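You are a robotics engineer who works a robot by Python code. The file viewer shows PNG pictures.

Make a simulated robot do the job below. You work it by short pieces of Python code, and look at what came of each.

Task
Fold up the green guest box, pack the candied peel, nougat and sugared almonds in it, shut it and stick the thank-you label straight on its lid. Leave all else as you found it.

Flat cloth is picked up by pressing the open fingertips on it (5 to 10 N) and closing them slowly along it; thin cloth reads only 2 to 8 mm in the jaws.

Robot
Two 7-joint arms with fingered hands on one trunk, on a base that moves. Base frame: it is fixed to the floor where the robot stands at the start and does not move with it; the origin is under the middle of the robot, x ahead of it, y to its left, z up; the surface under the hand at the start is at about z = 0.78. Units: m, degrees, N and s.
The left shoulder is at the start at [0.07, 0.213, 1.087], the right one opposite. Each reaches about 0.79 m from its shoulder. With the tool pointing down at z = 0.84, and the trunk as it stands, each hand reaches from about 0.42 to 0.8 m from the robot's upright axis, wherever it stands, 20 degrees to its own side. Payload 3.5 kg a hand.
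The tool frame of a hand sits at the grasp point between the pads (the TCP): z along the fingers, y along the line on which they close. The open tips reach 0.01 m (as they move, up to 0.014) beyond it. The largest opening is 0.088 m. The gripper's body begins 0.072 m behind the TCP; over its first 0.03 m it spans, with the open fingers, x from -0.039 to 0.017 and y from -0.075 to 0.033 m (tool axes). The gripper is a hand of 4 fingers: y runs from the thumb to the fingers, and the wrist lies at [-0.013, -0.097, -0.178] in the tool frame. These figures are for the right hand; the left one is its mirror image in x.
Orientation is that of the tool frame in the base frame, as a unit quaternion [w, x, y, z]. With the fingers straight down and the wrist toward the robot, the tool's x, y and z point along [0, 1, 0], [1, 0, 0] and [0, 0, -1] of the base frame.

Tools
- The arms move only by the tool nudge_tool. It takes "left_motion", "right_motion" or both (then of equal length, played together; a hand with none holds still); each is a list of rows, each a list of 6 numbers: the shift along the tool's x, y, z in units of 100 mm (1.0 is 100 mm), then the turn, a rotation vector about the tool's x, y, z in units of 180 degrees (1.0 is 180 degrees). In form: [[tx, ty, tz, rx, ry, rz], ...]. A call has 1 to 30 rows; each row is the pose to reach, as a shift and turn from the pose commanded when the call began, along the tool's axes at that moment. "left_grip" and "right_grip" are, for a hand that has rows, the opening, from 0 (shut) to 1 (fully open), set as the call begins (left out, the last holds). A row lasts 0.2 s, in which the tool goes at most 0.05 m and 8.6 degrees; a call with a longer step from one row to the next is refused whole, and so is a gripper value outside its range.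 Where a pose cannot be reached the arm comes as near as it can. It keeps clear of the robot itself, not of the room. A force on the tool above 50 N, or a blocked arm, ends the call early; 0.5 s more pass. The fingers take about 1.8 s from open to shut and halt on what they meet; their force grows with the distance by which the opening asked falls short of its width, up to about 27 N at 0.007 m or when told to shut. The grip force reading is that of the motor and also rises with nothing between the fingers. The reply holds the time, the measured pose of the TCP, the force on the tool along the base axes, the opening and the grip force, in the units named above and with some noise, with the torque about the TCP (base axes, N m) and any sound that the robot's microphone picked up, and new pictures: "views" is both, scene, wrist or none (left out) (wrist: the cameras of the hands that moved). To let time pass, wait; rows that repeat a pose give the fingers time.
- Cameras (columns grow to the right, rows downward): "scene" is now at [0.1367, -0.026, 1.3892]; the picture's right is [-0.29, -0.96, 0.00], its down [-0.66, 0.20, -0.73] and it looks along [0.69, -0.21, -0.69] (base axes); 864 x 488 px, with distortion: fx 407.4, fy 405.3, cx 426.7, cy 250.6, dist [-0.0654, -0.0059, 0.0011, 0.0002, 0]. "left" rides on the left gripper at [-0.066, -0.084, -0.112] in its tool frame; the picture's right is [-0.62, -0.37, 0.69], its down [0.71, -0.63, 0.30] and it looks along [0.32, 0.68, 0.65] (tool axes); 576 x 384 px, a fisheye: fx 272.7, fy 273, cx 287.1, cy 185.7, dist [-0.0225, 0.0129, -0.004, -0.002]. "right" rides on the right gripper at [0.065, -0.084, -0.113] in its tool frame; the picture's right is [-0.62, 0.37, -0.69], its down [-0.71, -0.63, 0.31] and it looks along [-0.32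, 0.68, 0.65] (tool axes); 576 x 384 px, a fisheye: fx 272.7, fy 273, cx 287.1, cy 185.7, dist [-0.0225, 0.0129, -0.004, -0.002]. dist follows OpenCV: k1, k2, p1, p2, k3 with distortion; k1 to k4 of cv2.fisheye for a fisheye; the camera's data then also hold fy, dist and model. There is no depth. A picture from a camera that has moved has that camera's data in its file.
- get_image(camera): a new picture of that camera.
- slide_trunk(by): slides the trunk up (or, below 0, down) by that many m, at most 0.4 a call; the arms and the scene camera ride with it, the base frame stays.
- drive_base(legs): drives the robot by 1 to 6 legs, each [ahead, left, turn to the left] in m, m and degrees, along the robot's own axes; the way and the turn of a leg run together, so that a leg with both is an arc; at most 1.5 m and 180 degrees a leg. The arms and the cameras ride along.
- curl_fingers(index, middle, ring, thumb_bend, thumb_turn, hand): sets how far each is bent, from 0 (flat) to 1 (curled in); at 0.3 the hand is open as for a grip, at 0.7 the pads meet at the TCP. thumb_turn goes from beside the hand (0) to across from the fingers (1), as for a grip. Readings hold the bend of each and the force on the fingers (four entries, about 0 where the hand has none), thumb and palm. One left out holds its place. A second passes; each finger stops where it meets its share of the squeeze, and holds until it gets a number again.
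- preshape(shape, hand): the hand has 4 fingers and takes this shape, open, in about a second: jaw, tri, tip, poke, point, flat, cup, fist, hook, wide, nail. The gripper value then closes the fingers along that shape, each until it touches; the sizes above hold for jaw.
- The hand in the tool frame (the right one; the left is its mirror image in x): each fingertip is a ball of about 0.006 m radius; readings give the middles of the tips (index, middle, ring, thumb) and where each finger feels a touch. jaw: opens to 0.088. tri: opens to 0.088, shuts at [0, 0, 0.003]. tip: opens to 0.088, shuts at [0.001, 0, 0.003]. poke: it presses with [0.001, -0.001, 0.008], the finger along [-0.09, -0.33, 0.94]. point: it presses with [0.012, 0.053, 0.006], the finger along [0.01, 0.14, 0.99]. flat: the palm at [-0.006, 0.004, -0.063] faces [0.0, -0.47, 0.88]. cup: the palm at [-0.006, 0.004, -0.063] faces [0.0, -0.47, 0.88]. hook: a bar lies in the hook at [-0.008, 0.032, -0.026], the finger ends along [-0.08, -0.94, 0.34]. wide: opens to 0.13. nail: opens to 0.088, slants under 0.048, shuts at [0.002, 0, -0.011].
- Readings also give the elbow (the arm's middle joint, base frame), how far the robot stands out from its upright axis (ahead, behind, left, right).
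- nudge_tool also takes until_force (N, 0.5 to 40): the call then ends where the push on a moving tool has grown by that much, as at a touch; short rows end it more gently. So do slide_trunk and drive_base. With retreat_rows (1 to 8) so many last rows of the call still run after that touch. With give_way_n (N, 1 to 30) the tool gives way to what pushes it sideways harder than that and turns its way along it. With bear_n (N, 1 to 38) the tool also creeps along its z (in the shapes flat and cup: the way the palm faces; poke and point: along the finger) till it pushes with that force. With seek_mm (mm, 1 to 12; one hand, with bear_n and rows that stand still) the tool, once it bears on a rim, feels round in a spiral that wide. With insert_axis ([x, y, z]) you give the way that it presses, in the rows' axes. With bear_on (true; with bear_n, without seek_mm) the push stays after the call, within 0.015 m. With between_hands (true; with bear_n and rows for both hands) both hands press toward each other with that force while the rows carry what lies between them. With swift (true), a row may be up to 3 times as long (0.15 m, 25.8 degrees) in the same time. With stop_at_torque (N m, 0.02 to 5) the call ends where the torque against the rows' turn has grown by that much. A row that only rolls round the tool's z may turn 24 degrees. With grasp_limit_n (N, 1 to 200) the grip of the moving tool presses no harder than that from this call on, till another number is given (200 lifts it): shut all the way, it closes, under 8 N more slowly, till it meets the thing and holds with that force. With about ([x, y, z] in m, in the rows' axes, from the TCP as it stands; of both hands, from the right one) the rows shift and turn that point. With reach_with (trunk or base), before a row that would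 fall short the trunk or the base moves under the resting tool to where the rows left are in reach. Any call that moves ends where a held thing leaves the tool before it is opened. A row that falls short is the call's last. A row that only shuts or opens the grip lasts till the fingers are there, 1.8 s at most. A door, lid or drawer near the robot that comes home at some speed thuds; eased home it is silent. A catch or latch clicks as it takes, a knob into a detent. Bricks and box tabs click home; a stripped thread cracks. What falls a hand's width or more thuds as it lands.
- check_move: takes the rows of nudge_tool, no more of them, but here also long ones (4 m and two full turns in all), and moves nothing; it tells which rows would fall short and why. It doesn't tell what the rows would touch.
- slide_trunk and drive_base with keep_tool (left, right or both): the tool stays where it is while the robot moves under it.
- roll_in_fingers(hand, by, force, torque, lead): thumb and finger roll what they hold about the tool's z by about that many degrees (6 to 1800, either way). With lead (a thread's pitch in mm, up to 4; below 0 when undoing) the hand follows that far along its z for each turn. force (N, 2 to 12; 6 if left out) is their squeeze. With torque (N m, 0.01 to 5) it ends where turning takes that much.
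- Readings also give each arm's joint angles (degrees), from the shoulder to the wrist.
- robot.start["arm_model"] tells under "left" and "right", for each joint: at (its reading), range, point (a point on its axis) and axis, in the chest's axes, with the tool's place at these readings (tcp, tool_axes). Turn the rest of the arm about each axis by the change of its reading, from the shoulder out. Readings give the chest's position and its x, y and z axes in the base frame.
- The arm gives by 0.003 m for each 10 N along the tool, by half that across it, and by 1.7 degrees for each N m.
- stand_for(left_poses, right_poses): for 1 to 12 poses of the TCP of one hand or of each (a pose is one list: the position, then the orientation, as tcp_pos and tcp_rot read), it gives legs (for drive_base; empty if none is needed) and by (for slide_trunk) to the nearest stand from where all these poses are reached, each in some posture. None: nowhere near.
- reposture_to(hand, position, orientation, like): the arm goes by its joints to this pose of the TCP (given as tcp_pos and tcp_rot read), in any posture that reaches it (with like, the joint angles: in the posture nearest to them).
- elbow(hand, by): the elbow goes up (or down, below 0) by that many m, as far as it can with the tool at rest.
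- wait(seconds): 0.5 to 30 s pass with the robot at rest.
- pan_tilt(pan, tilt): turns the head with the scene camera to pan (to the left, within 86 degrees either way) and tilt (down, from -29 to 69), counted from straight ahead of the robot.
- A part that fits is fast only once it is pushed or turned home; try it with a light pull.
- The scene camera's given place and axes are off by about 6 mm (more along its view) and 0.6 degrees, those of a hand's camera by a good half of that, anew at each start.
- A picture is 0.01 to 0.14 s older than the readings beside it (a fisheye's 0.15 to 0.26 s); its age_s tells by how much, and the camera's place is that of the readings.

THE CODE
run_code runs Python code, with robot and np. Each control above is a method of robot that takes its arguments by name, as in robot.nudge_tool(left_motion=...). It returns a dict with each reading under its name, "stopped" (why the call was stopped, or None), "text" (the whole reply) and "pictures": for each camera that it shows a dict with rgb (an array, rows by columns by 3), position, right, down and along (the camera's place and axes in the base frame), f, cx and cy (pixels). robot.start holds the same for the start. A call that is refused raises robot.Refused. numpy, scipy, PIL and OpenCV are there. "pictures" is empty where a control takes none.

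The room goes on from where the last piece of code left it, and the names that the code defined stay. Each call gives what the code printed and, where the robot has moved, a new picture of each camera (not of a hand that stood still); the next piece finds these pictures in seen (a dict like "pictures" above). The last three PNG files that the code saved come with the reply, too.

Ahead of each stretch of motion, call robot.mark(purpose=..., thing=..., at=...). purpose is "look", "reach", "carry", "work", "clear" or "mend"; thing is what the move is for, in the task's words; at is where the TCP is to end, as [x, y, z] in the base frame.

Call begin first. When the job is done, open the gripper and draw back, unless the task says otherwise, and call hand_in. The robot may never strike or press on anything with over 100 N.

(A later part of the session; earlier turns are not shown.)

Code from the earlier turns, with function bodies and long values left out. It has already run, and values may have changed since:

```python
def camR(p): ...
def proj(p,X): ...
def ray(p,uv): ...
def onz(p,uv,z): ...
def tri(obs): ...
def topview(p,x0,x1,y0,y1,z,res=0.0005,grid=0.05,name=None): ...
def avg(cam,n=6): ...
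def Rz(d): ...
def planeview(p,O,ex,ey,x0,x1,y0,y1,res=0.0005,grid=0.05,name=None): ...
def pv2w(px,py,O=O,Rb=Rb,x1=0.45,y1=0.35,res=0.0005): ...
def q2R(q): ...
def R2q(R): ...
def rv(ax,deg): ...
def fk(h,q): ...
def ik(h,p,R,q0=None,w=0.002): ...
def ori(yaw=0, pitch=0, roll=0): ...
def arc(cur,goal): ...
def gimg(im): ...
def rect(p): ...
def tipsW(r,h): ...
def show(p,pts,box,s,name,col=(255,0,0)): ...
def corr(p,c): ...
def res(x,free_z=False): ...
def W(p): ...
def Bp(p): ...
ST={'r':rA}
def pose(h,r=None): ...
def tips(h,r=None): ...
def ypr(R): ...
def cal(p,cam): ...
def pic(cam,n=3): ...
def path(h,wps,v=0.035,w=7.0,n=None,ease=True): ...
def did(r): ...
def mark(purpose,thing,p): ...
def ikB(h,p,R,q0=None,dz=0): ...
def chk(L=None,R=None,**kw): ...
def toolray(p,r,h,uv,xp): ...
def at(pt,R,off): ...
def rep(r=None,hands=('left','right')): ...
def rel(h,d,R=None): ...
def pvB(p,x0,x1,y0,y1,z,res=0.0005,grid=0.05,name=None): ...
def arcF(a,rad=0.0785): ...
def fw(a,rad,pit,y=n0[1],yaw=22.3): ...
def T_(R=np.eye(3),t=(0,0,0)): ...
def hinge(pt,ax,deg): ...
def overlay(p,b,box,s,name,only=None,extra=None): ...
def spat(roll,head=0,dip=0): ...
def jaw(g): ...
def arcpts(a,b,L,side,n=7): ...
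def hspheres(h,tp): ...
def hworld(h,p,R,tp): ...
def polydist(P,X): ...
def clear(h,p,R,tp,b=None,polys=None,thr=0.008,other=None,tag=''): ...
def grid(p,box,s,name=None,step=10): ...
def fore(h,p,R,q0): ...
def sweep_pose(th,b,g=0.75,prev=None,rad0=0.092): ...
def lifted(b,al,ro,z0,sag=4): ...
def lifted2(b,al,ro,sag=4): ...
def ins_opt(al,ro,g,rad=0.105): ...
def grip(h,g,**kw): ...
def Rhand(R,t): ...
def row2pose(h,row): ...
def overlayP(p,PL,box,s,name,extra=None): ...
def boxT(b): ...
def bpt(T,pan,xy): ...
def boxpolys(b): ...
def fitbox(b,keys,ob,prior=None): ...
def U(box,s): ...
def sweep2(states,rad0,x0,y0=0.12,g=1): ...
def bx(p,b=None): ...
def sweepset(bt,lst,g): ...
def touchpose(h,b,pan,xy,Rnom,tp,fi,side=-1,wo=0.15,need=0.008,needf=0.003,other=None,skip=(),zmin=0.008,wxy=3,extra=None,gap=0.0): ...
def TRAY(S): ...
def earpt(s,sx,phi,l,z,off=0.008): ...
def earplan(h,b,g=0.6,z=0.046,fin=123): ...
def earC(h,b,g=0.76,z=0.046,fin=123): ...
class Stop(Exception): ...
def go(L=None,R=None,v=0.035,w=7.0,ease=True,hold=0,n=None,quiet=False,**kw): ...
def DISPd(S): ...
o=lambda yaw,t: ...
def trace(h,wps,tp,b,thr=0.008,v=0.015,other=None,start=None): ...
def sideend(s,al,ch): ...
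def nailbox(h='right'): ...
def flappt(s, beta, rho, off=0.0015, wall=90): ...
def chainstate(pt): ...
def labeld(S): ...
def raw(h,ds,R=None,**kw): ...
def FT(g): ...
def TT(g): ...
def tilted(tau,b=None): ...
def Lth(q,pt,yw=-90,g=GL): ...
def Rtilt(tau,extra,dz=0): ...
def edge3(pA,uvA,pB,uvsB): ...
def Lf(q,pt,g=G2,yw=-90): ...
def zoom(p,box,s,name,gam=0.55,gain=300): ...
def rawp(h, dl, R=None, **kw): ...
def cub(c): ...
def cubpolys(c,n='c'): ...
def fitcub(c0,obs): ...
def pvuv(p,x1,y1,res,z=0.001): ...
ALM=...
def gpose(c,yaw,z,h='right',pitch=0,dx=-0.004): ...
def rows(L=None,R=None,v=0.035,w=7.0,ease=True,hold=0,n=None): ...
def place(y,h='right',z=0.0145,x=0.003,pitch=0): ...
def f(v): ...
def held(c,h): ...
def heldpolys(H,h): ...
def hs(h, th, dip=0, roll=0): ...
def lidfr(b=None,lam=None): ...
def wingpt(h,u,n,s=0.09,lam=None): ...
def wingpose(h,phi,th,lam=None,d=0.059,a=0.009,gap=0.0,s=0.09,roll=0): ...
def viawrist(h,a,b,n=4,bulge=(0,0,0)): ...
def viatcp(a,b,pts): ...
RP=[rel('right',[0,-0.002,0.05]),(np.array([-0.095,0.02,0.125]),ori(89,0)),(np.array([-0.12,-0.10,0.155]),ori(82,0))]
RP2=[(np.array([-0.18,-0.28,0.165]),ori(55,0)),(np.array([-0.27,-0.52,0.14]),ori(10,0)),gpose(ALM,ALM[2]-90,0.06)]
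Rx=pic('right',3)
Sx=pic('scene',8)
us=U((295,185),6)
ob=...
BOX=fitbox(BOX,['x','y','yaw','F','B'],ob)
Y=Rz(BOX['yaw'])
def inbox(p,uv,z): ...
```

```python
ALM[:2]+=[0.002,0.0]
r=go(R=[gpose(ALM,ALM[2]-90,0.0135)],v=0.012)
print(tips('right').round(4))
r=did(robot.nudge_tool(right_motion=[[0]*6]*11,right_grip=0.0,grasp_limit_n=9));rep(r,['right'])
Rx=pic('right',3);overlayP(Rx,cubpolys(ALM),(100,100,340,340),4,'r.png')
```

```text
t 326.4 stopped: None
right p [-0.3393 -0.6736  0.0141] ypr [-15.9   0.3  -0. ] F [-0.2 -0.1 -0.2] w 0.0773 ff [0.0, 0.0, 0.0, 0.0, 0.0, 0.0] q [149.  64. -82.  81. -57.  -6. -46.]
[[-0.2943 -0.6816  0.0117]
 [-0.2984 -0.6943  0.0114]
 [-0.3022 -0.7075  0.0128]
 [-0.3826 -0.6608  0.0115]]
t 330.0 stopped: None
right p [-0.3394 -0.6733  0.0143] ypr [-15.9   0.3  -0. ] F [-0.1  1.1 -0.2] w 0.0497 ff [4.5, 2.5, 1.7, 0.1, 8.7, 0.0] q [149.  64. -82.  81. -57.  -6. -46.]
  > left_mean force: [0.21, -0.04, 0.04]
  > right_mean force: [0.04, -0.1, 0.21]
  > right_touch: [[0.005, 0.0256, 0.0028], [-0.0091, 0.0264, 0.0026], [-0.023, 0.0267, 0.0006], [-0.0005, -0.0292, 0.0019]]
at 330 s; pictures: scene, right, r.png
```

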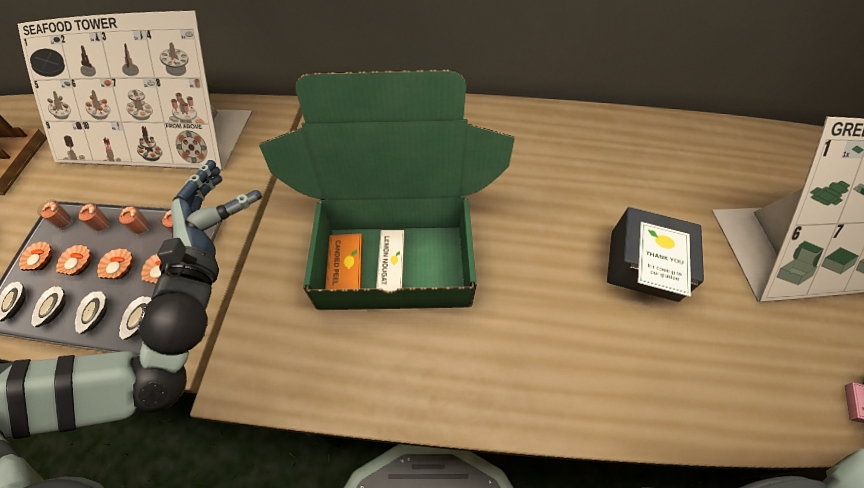

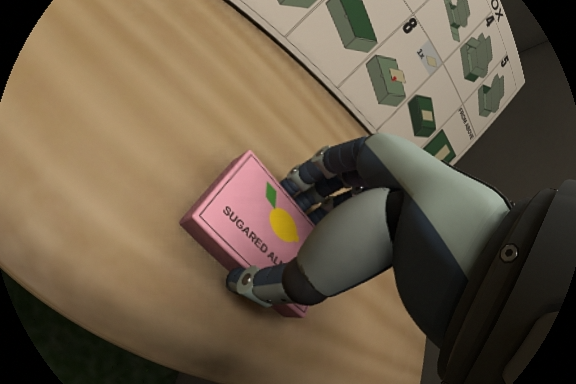

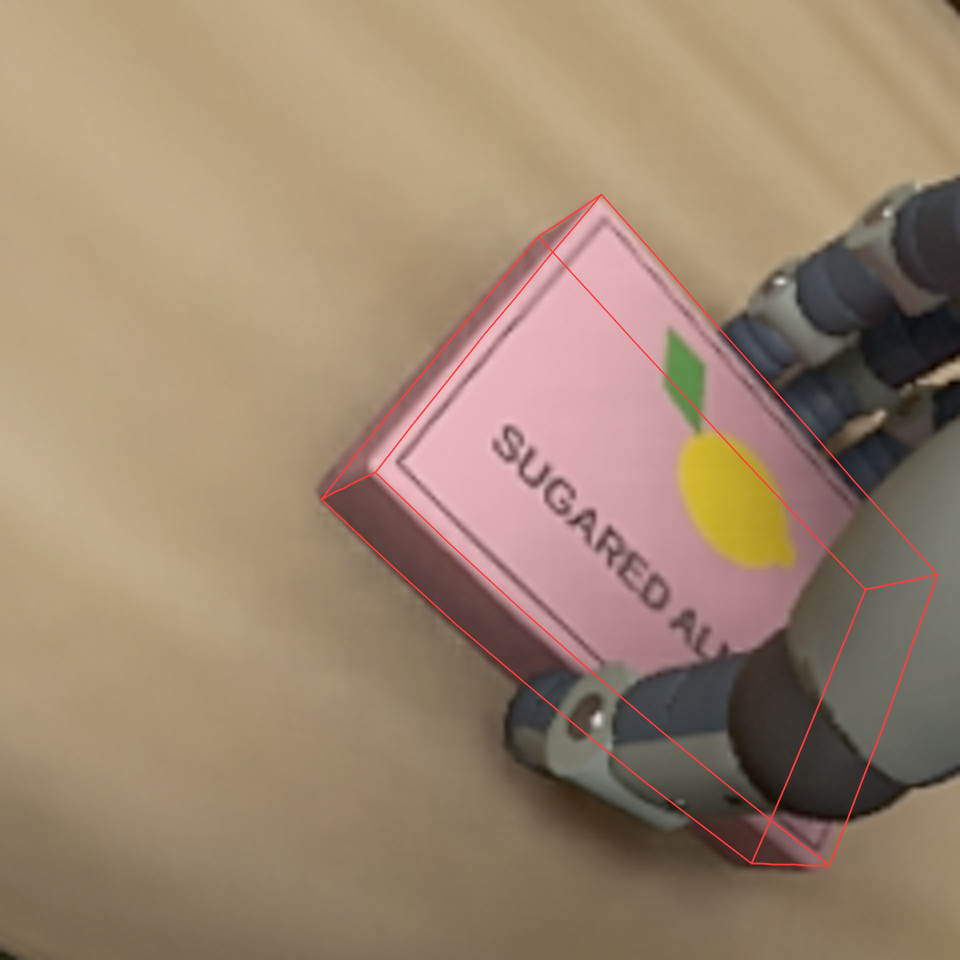

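```python
HALM=held(ALM,'right')
RP=[rel('right',[0,0,0.045]),(np.array([-0.30,-0.58,0.13]),ori(2,0)),(np.array([-0.19,-0.30,0.165]),ori(52,0)),(np.array([-0.115,-0.09,0.15]),ori(84,0)),place(-0.056,z=0.105,x=0.003)]
chk(R=RP+[place(-0.056,z=0.015,x=0.003)],v=0.06,w=10)
mark('carry','sugared almonds (into the box)',place(-0.056,z=0.016,x=0.003)[0])
r=go(R=RP,v=0.038,w=7)
Rx=pic('right',3);overlayP(Rx,{**boxpolys(BOX),**heldpolys(HALM,'right')},(0,0,576,384),2,'r.png')
print(Y.T@(pose('right')[0]-bx([0,0,0])))
```

```text
every row is in reach
t 336.2 stopped: None
right p [-0.0868 -0.0022  0.1056] ypr [91.3 -0.1  0.2] F [-0.8 -0.2  0.2] w 0.0494 ff [4.9, 2.5, 1.4, 0.0, 8.7, 0.1] q [132. -12.  -1.  95. -50. -21. -56.]
  > right_touch: [[0.0049, 0.0263, 0.0026], [-0.0088, 0.0263, 0.0022], [-0.0231, 0.026, 0.0], [-0.0005, -0.0291, 0.0017]]
[-0.003  -0.0559  0.1056]
at 336 s; pictures: scene, right, r.png
```

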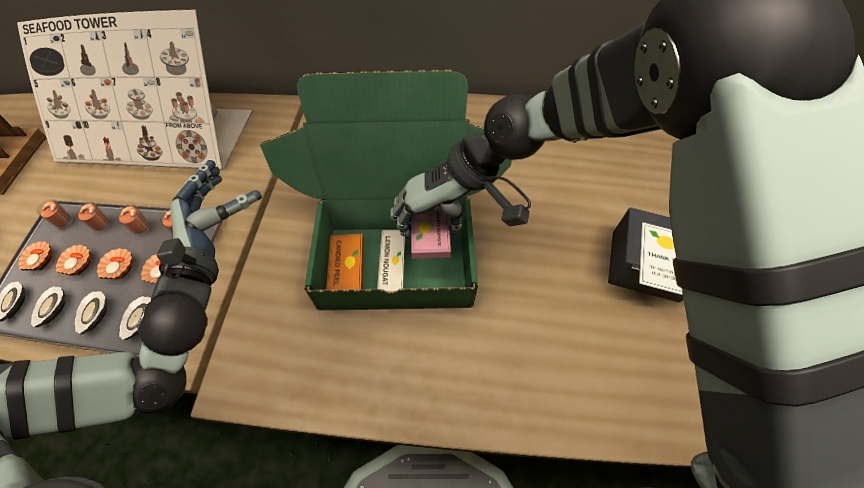

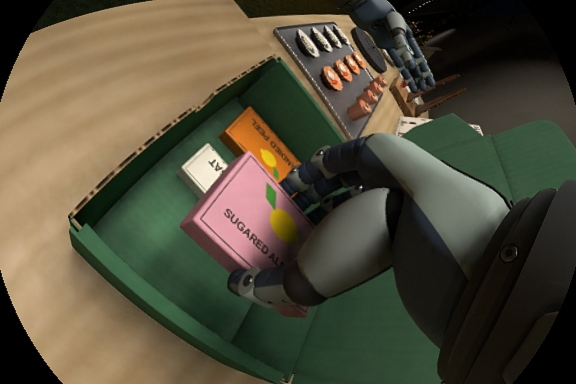

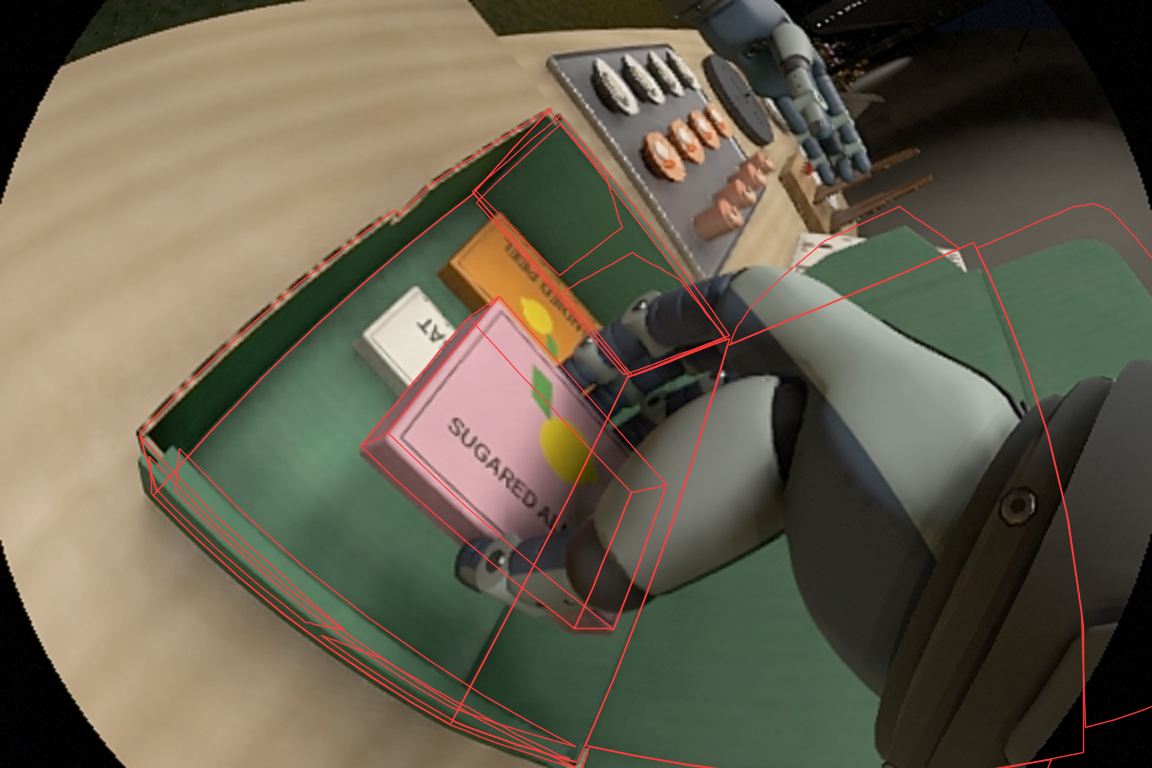

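```python
r=go(R=[place(-0.058,z=0.026,x=0.003)],v=0.02)
r=go(R=[place(-0.058,z=0.010,x=0.003)],v=0.002,ease=False,until_force=2.0)
q=Y.T@(pose('right')[0]-bx([0,0,0]));print(q)
Rx=pic('right',3);overlayP(Rx,heldpolys(HALM,'right'),(0,0,576,384),2,'r.png')
if q[2]<0.0185:
    mark('clear','sugared almonds',pose('right')[0]+[0,0,0.03])
    r=grip('right',0.71)
```

```text
t 337.7 stopped: None
right p [-0.0881 -0.0039  0.0273] ypr [91.3  0.2 -0.1] F [-0.2  0.  -1.4] w 0.0495 ff [5.0, 2.4, 1.0, 0.0, 8.6, 0.0] q [121. -11.   0.  93. -44. -15. -65.]
  > right_touch: [[0.0053, 0.0258, 0.0035], [-0.0091, 0.0248, 0.0027], [-0.0235, 0.0259, 0.0], [0.001, -0.0291, 0.0018]]
t 339.6 stopped: stopped in row 7 (right hand): the force on the tool changed by as much as was asked; the commanded pose now lies on the row's line, as far along as the tool got
right p [-0.0849 -0.0048  0.0174] ypr [90.6  0.1 -0.1] F [ 0.1 -0.4  0.3] w 0.0491 ff [5.0, 2.7, 1.6, 0.0, 9.4, 0.0] q [119. -11.   0.  92. -43. -15. -65.]
  > right_touch: [[0.0056, 0.0271, 0.0036], [-0.0087, 0.0261, 0.0031], [-0.0228, 0.0251, 0.0003], [0.0005, -0.0287, 0.0023]]
[-0.0011 -0.0585  0.0174]
t 341.0 stopped: None
right p [-0.085  -0.0049  0.0174] ypr [90.6  0.2  0. ] F [-0.4 -0.3 -0.3] w 0.0622 ff [0.1, 0.4, 0.1, 0.0, 0.1, 0.0] q [119. -11.   0.  92. -43. -15. -65.]
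  > left_mean force: [-0.06, -0.11, 0.05]
  > right_mean force: [0.29, -0.1, 0.01]
  > right_touch: [-, [-0.0086, 0.0478, -0.0002], -, -]
at 341 s; pictures: scene, right, r.png
```

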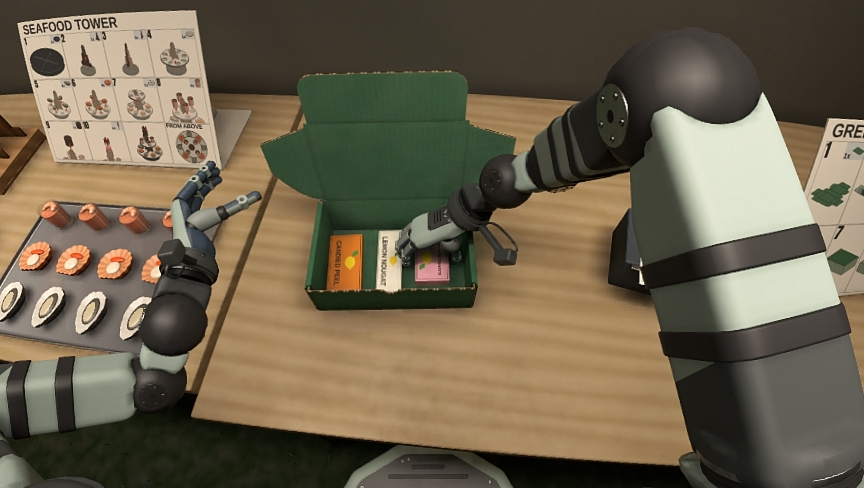

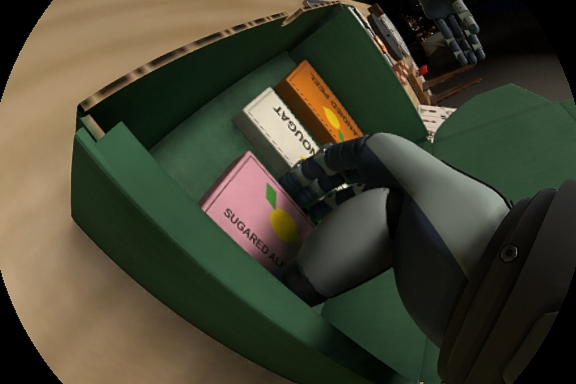

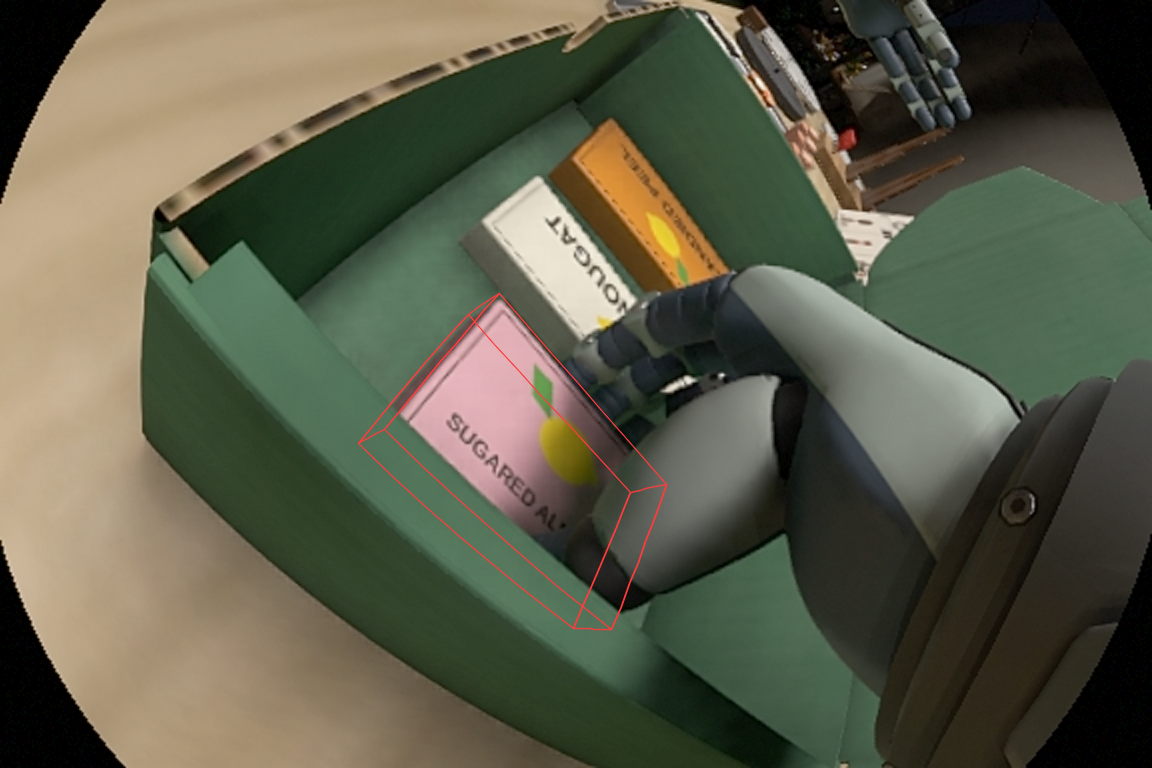

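```python
def Rf(q,pt,g=0.71,yw=90): return at(bx(q),Y@ori(yw,pt),FT(g))
A=[rel('right',Y@[0,-0.001,0.022]),Rf([0.005,0.03,0.042],-4),Rf([0.003,0.072,0.031],-7)]
trace('right',A,jaw(0.71),BOX,thr=0.012)
mark('mend','candied peel (draw it off the wall)',Rf([0.003,0.060,0.024],-7)[0])
r=go(R=A,v=0.018)
r=go(R=[Rf([0.003,0.072,0.018],-7)],v=0.002,ease=False,until_force=2.0)
print(np.round([Y.T@(t-bx([0,0,0])) for t in tips('right')],4))
```

```text
0.25 right thb-iR 3, thbT-iR 4, thb-eBR 9, thb-eFR 9, thb-sR 10, thbT-eFR 10, thbT-eBR 11, midT-base 11, idxT-base 11
0.50 right thb-iR 2, thbT-iR 4, thb-eBR 9, thb-sR 9, thb-eFR 9, thbT-eFR 10, thbT-eBR 10, thbT-sR 11
0.75 right thb-iR 2, thbT-iR 4, thb-eBR 9, thb-eFR 9, thb-sR 9, thbT-eFR 10, thbT-eBR 10, thbT-sR 11
1.00 right thb-iR 2, thbT-iR 4, thb-eBR 9, thb-sR 9, thb-eFR 9, thbT-eBR 10, thbT-eFR 10, thbT-sR 11
1.25 right 
1.50 right 
1.75 right 
2.00 right 
2.25 right 
2.50 right 
2.75 right 
3.00 right 
t 343.0 stopped: None
right p [-0.0915  0.0925  0.0387] ypr [91.3 -7.4  0.2] F [ 0.2 -0.1 -0.6] w 0.0621 ff [0.0, 0.0, 0.1, 0.0, 0.0, 0.0] q [121. -15.  23.  84. -17. -23. -59.]
t 344.5 stopped: stopped in row 5 (right hand): the force on the tool changed by as much as was asked; the commanded pose now lies on the row's line, as far along as the tool got
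right p [-0.0915  0.089   0.0329] ypr [91.2 -6.7  0.2] F [-0.4  0.7 -0.2] w 0.0624 ff [0.1, 0.4, 0.1, 0.0, 0.0, 0.1] q [120. -15.  22.  85. -17. -22. -60.]
[[-0.011   0.0715  0.0257]
 [ 0.0031  0.072   0.0256]
 [ 0.0173  0.0722  0.0286]
 [-0.0059 -0.0024  0.0353]]
at 345 s; pictures: scene, right
```

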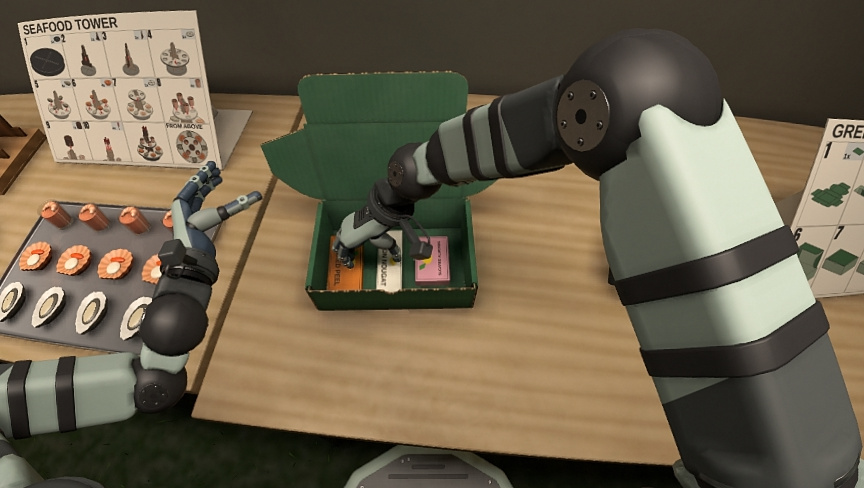

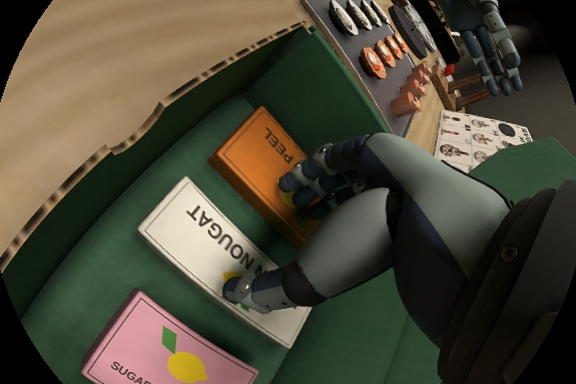

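```python
ds=[Y@[0,y*0.001,z*0.001] for y,z in [(0,-1.0),(-0.5,-1.6),(-3,-1.6),(-7,-1.6),(-11,-1.6),(-14,-1.6),(-15,-1.6)]]
r=raw('right',ds)
Sx=pic('scene',6);overlayP(Sx,boxpolys(BOX),(295,185,485,320),6,'s.png')
Rx=pic('right',3);grid(Rx,(130,60,370,300),4,'r.png')
```

```text
t 346.1 stopped: None
right p [-0.09    0.0743  0.0331] ypr [91.2 -6.8 -0. ] F [0.8 0.8 4.3] w 0.0618 ff [0.0, 3.6, 0.1, 0.0, 0.0, 0.0] q [120. -12.  23.  87. -15. -22. -64.]
  > right_touch: [-, [-0.0073, 0.0365, 0.01], -, -]
at 346 s; pictures: scene, right, s.png, r.png
```

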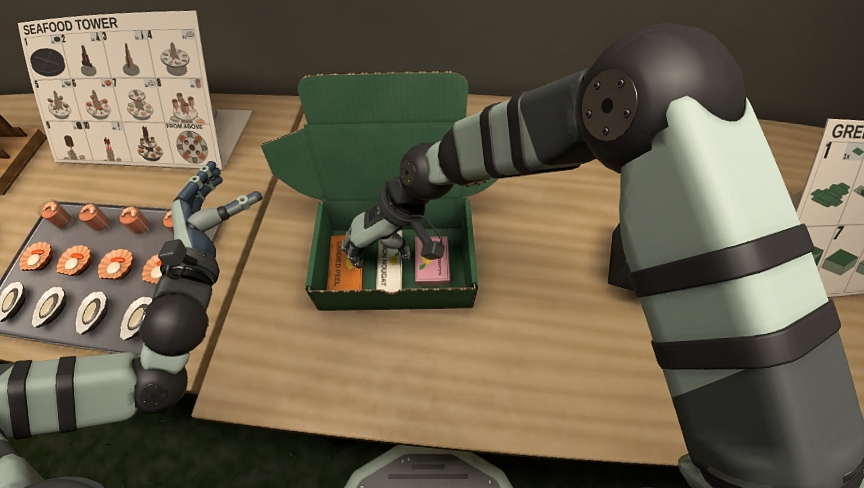

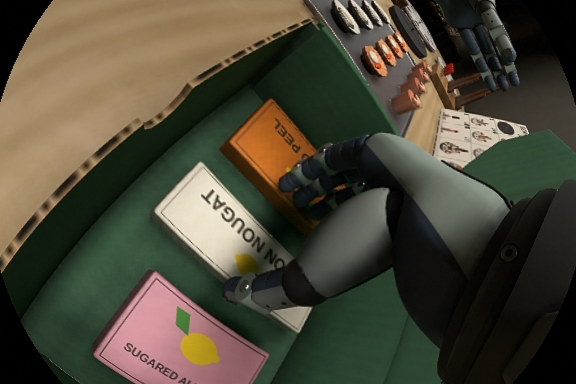

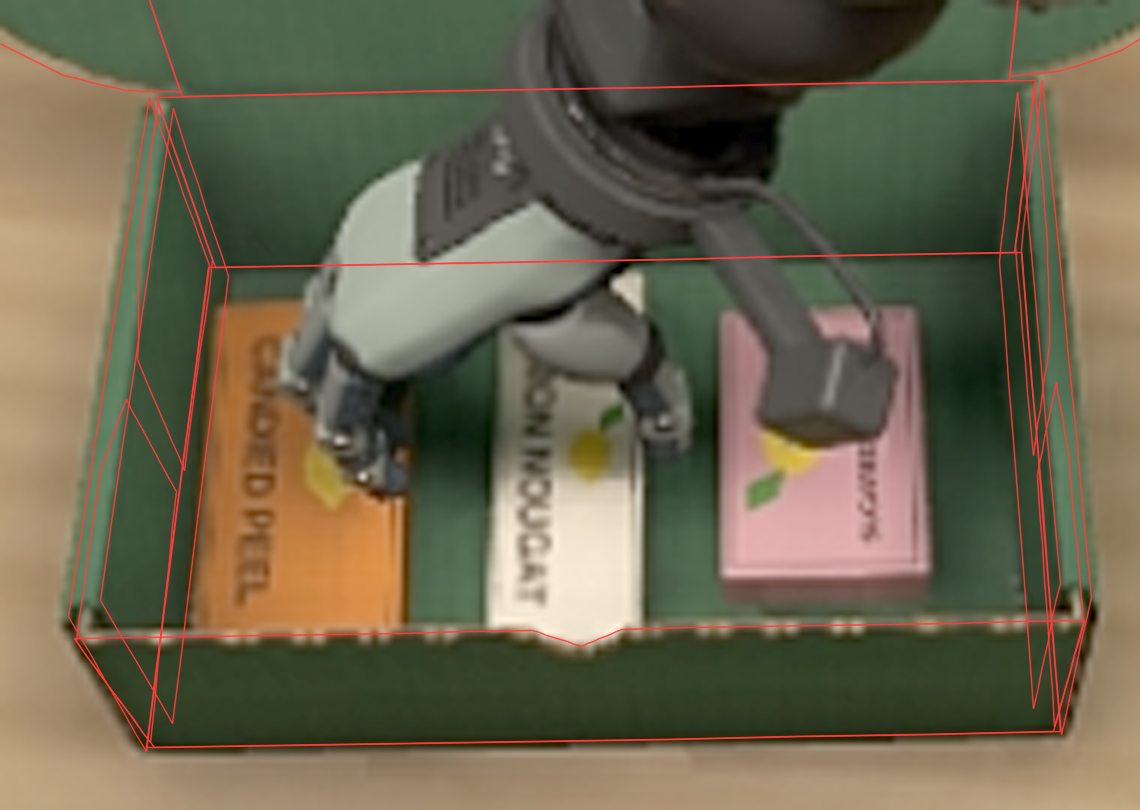

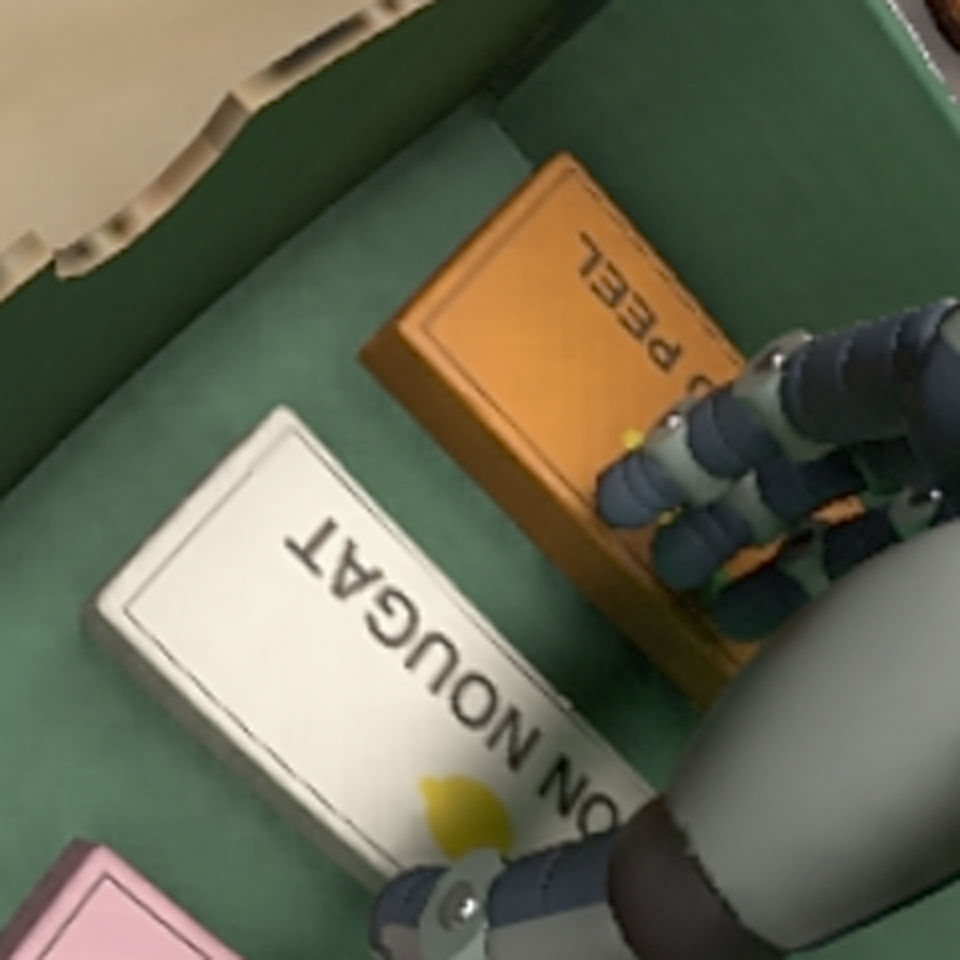

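```python
r=go(R=[(bx([-0.006,0.014,0.043]),Y@ori(90,4))],v=0.01,w=4)
r=did(robot.curl_fingers(index=0.22,middle=0.22,ring=0.22,thumb_bend=0.85,hand='right'));rep(r,['right'])
print(r['right_fingertips'],r['right_bend'])
print(np.round([Y.T@(t-bx([0,0,0])) for t in tips('right')],4))
Rx=pic('right',3);grid(Rx,(130,60,450,340),3.5,'r.png')
```

```text
t 347.4 stopped: None
right p [-0.0904  0.0676  0.0403] ypr [91.3  3.7 -0.2] F [-0.1 -0.4 -0.7] w 0.0617 ff [0.1, 0.1, 0.1, 0.0, 0.1, 0.0] q [118.  -4.  23.  91. -23. -18. -69.]
t 348.6 stopped: None
right p [-0.0904  0.0676  0.0407] ypr [91.3  3.7 -0.2] F [-0.2 -0.6  0. ] w 0.0373 ff [0.1, 0.0, 0.1, 0.1, 0.0, 0.0] q [118.  -4.  23.  91. -23. -18. -69.]
  > left_mean force: [0.14, -0.15, 0.12]
  > right_mean force: [-0.06, 0.05, -0.19]
[[0.0053, 0.0497, 0.0007], [-0.0083, 0.0544, 0.0005], [-0.0237, 0.0528, -0.0019], [0.0035, -0.0024, -0.0019]] [0.32, 0.26, 0.28, 0.79, 0.99]
[[-0.0107  0.0636  0.0432]
 [ 0.0029  0.0684  0.0438]
 [ 0.0183  0.0667  0.0461]
 [-0.0087  0.0115  0.0424]]
at 349 s; pictures: scene, right, r.png
```

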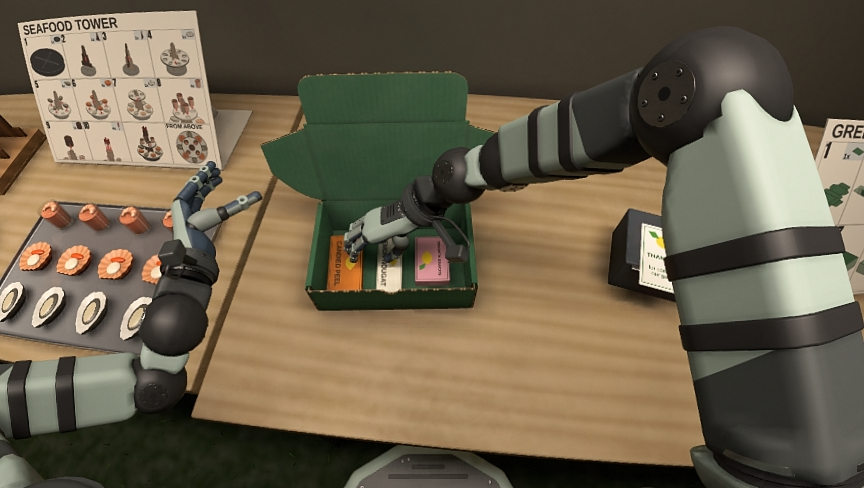

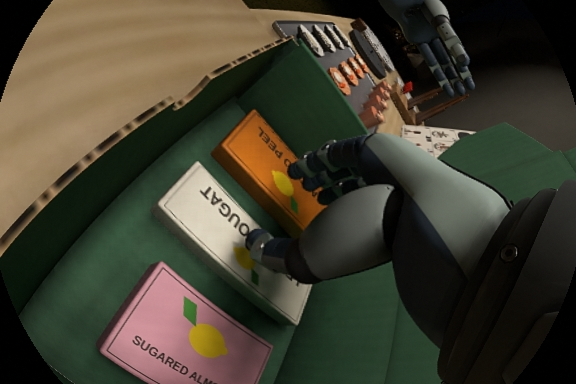

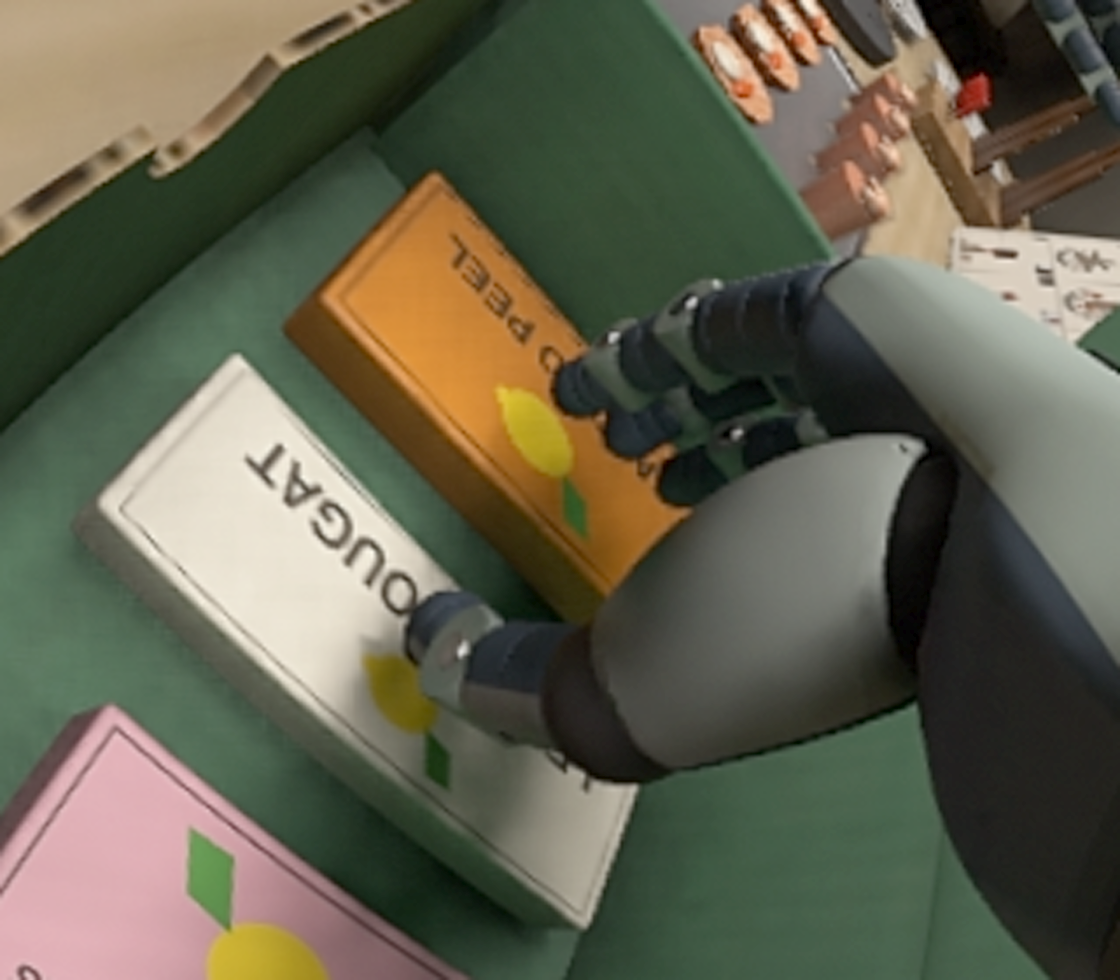

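```python
g=robot.get_image(camera='right');print([k for k in g.keys()][:8])
c=robot.check_move(right_motion=[[0]*6]);print(c['text'])
```

```text
['stopped', 'text', 'taken', 'pictures']
every row is in reach
right fingertips at the last pose, as now bent (base frame): [[0.835, 0.176, 0.824], [0.851, 0.176, 0.824], [0.865, 0.17, 0.827], [0.823, 0.124, 0.822]]
at 349 s; pictures: scene
```

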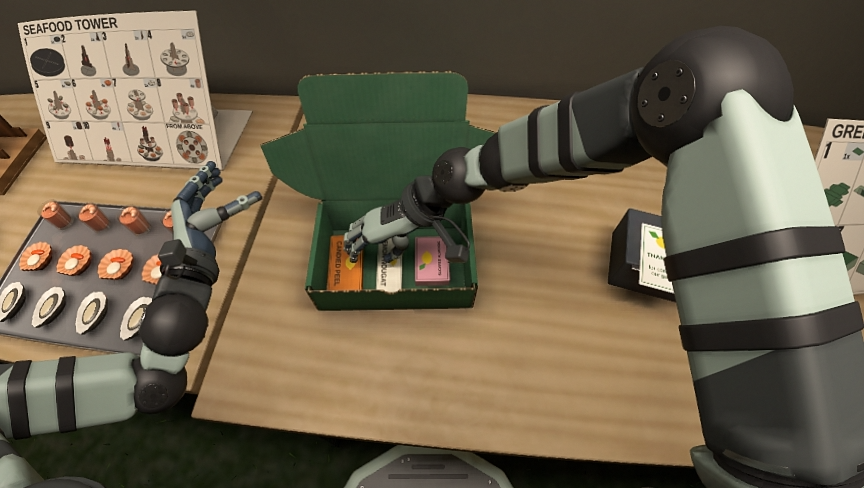

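```python
Rd=Y@ori(90,4)
r=go(R=[(bx([-0.004,0.036,0.036]),Rd),(bx([-0.004,0.039,0.030]),Rd)],v=0.01)
r=go(R=[(bx([-0.004,0.039,0.018]),Rd)],v=0.002,ease=False,until_force=2.0)
print(np.round([Y.T@(t-bx([0,0,0])) for t in tips('right')],4))
ds=[Y@[0,y*0.001,z*0.001] for y,z in [(0,-1.0),(-0.5,-1.5),(-3,-1.5),(-7,-1.5),(-11,-1.5),(-13.5,-1.5),(-14,-1.5)]]
r=raw('right',ds)
Sx=pic('scene',6);overlayP(Sx,boxpolys(BOX),(295,185,485,320),6,'s.png')
```

```text
t 349.9 stopped: None
right p [-0.0915  0.091   0.0285] ypr [90.6  4.2 -0.1] F [0.4 0.5 0.2] w 0.0335 ff [0.1, 0.0, 0.0, 0.1, 0.1, 0.1] q [116.  -7.  24.  88. -22. -16. -67.]
t 351.6 stopped: None
right p [-0.0891  0.0927  0.0197] ypr [91.3  4.2 -0.1] F [ 0.9 -0.3  1.2] w 0.0323 ff [0.0, 1.3, 0.0, 0.0, 0.0, 0.0] q [114.  -7.  24.  86. -22. -17. -68.]
  > right_touch: [-, [-0.0082, 0.0623, 0.0063], -, -]
[[-0.0094  0.098   0.0273]
 [ 0.0054  0.1008  0.0229]
 [ 0.0198  0.0997  0.0274]
 [-0.003   0.0514  0.027 ]]
t 353.5 stopped: None
right p [-0.0901  0.0793  0.0185] ypr [91.3  4.3 -0.1] F [0.4 0.7 1.2] w 0.0321 ff [0.1, 2.0, 0.0, 0.0, 0.0, 0.1] q [114.  -5.  23.  87. -23. -17. -69.]
  > right_touch: [-, [-0.0085, 0.0649, 0.0068], -, -]
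at 353 s; pictures: scene, right, s.png
```

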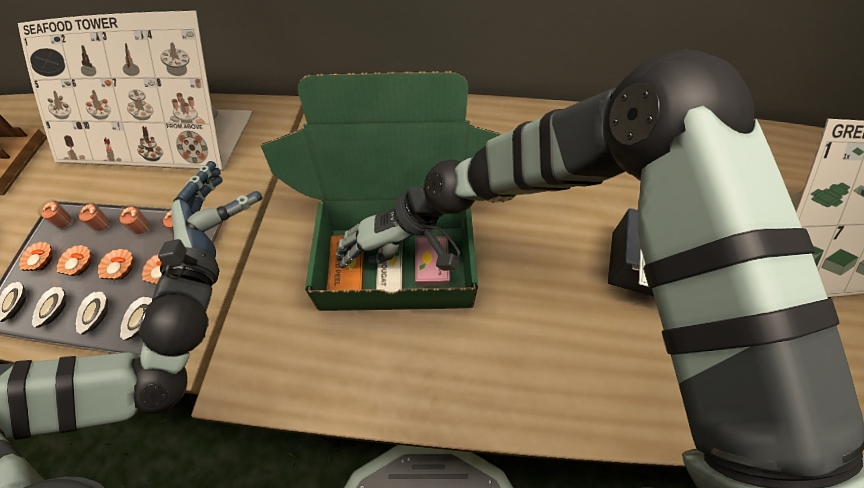

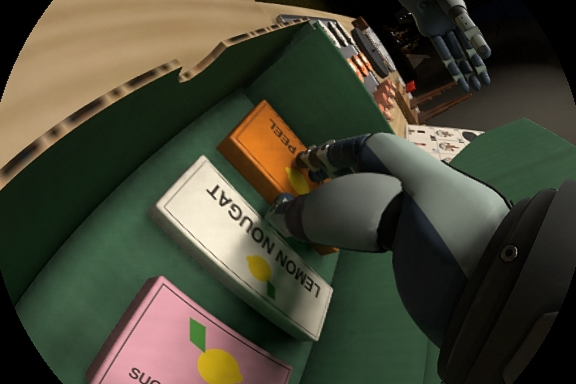

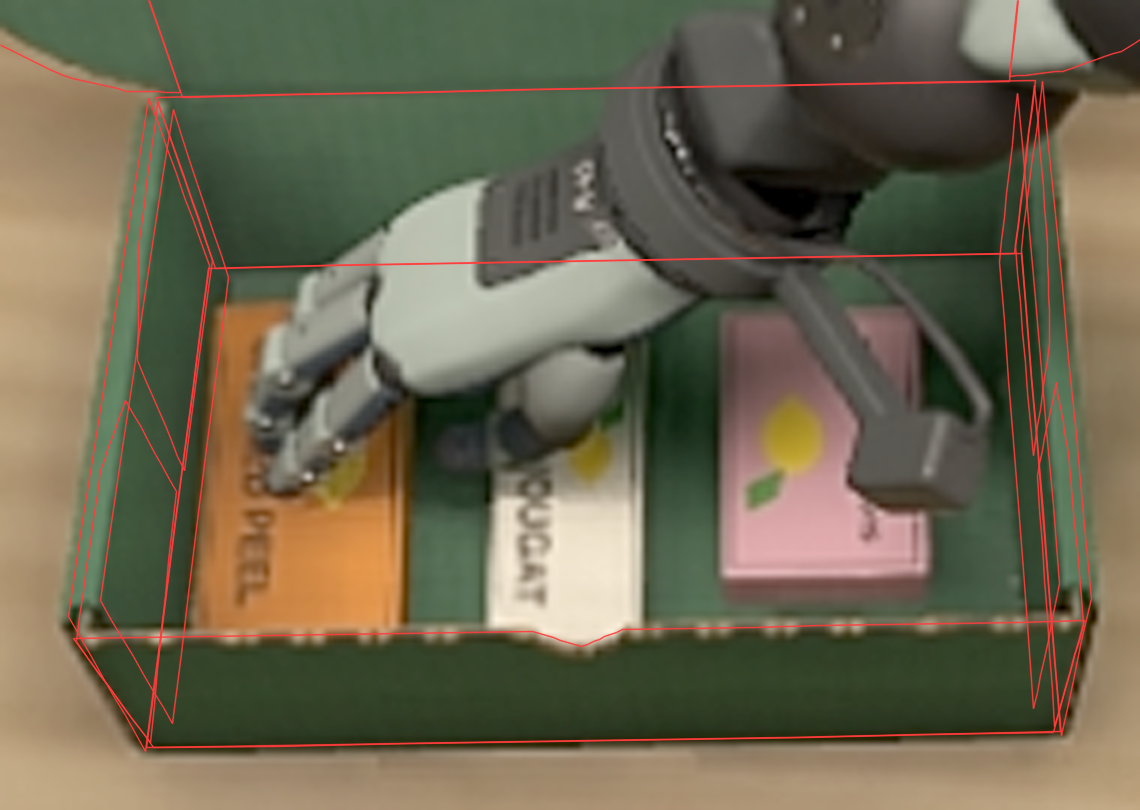

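```python
print(ST['r']['right_fingertips'],ST['r']['right_bend'])
FM=np.array(ST['r']['right_fingertips'][1])
tp=np.array(ST['r']['right_fingertips']);tp[3]=[0.04,-0.02,-0.035]
for pt in (12,15,18):
    p,R=at(bx([0.003,0.097,0.024]),Y@ori(90,pt),FM);clear('right',p,R,tp,BOX,thr=0.015,tag=str(pt))
    p,R=at(bx([0.003,0.083,0.024]),Y@ori(90,pt),FM);clear('right',p,R,tp,BOX,thr=0.015,tag=str(pt))
```

```text
[[0.0058, 0.0594, -0.0033], [-0.0106, 0.063, 0.0011], [-0.0234, 0.061, -0.0032], [-0.0024, 0.0118, -0.007]] [0.22, 0.21, 0.21, 0.96, 0.92]
12 right midT-iL 8, rngT-iL 11, cam-F 13, idxT-iL 13, midT-eBL 14, midT-base 14
12 right cam-F 13, midT-base 14
15 right cam-F 4, midT-iL 8, rngT-iL 12, idxT-iL 13, midT-eBL 14, midT-base 14
15 right cam-F 4, cam-iR 8, cam-eFR 13, cam-sR 13, midT-base 14
18 right cam-F -3, midT-iL 8, cam-iR 11, rngT-iL 12, idxT-iL 13, midT-eBL 14, midT-base 14
18 right cam-F -3, cam-iR -1, cam-eFR 4, cam-sR 5, midT-base 14
at 353 s; pictures: none, as the robot has not moved
```

```python
Rd=Y@ori(90,15,6)
for y in (0.097,0.083): clear('right',*at(bx([0.003,y,0.023]),Rd,FM),tp,BOX,thr=0.015)
r=go(R=[at(bx([0.003,0.095,0.04]),Y@ori(90,8,4),FM)],v=0.01,w=4)
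r=did(robot.curl_fingers(thumb_bend=0.35,thumb_turn=0.1,hand='right'))
r=did(robot.wait(seconds=1.0));rep(r,['right'])
print(r['right_fingertips'],r['right_bend'])
print(np.round([Y.T@(t-bx([0,0,0])) for t in tips('right')],4))
```

```text
right midT-iL 8, rngT-iL 11, midT-base 13, idxT-iL 14, midT-eBL 14
 right cam-iR 12, midT-base 13
t 354.4 stopped: None
right p [-0.0926  0.0851  0.0321] ypr [90.9  7.3  4.1] F [0.7 0.  0.2] w 0.04 ff [0.1, 0.0, 0.0, 0.0, 0.1, 0.0] q [113.  -3.  24.  86. -25. -21. -67.]
t 356.7 stopped: None
right p [-0.0924  0.0851  0.0321] ypr [90.9  7.3  4.1] F [ 0.1  0.3 -0.1] w 0.0923 ff [0.0, 0.1, 0.1, 0.0, 0.1, 0.1] q [113.  -3.  24.  86. -25. -21. -67.]
  > left_mean force: [-0.24, 0.2, 0.11]
  > right_mean force: [0.22, -0.34, -0.13]
[[0.0058, 0.0594, -0.0033], [-0.0112, 0.0593, 0.0022], [-0.0234, 0.061, -0.0032], [0.0217, -0.0464, -0.0002]] [0.22, 0.23, 0.21, 0.33, 0.83]
[[-0.0122  0.09    0.0433]
 [ 0.0043  0.0907  0.0367]
 [ 0.0169  0.0918  0.0413]
 [-0.0286 -0.0147  0.028 ]]
at 357 s; pictures: scene, right
```

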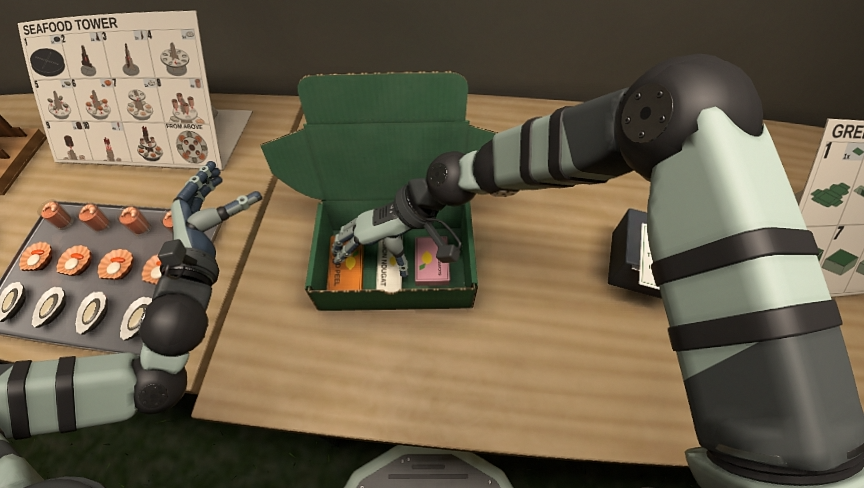

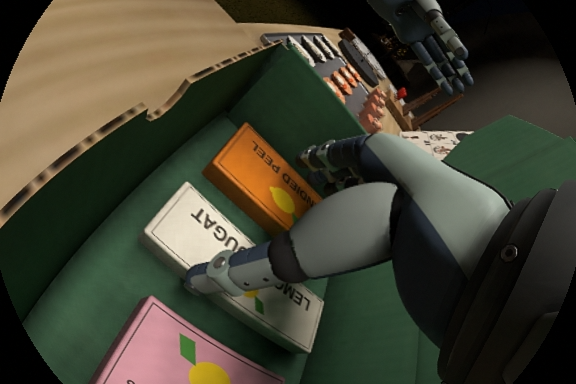

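```python
r=did(robot.wait(seconds=1.5));rep(r,['right'])
print(r['right_fingertips'],r['right_bend'])
print(np.round([Y.T@(t-bx([0,0,0])) for t in tips('right')],4))
```

```text
t 358.2 stopped: None
right p [-0.0924  0.0851  0.032 ] ypr [90.9  7.3  4.1] F [-0.3  0.3  0.3] w 0.0969 ff [0.0, 0.0, 0.1, 0.1, 0.1, 0.1] q [113.  -3.  24.  86. -25. -21. -67.]
  > left_mean force: [0.04, -0.23, 0.28]
  > right_mean force: [-0.17, -0.11, -0.13]
[[0.0058, 0.0594, -0.0033], [-0.0112, 0.0593, 0.0022], [-0.0234, 0.061, -0.0032], [0.0428, -0.0466, -0.0058]] [0.22, 0.23, 0.21, 0.33, 0.66]
[[-0.0122  0.09    0.0432]
 [ 0.0043  0.0907  0.0366]
 [ 0.0169  0.0918  0.0412]
 [-0.0493 -0.0157  0.0349]]
at 358 s; pictures: scene, right
```

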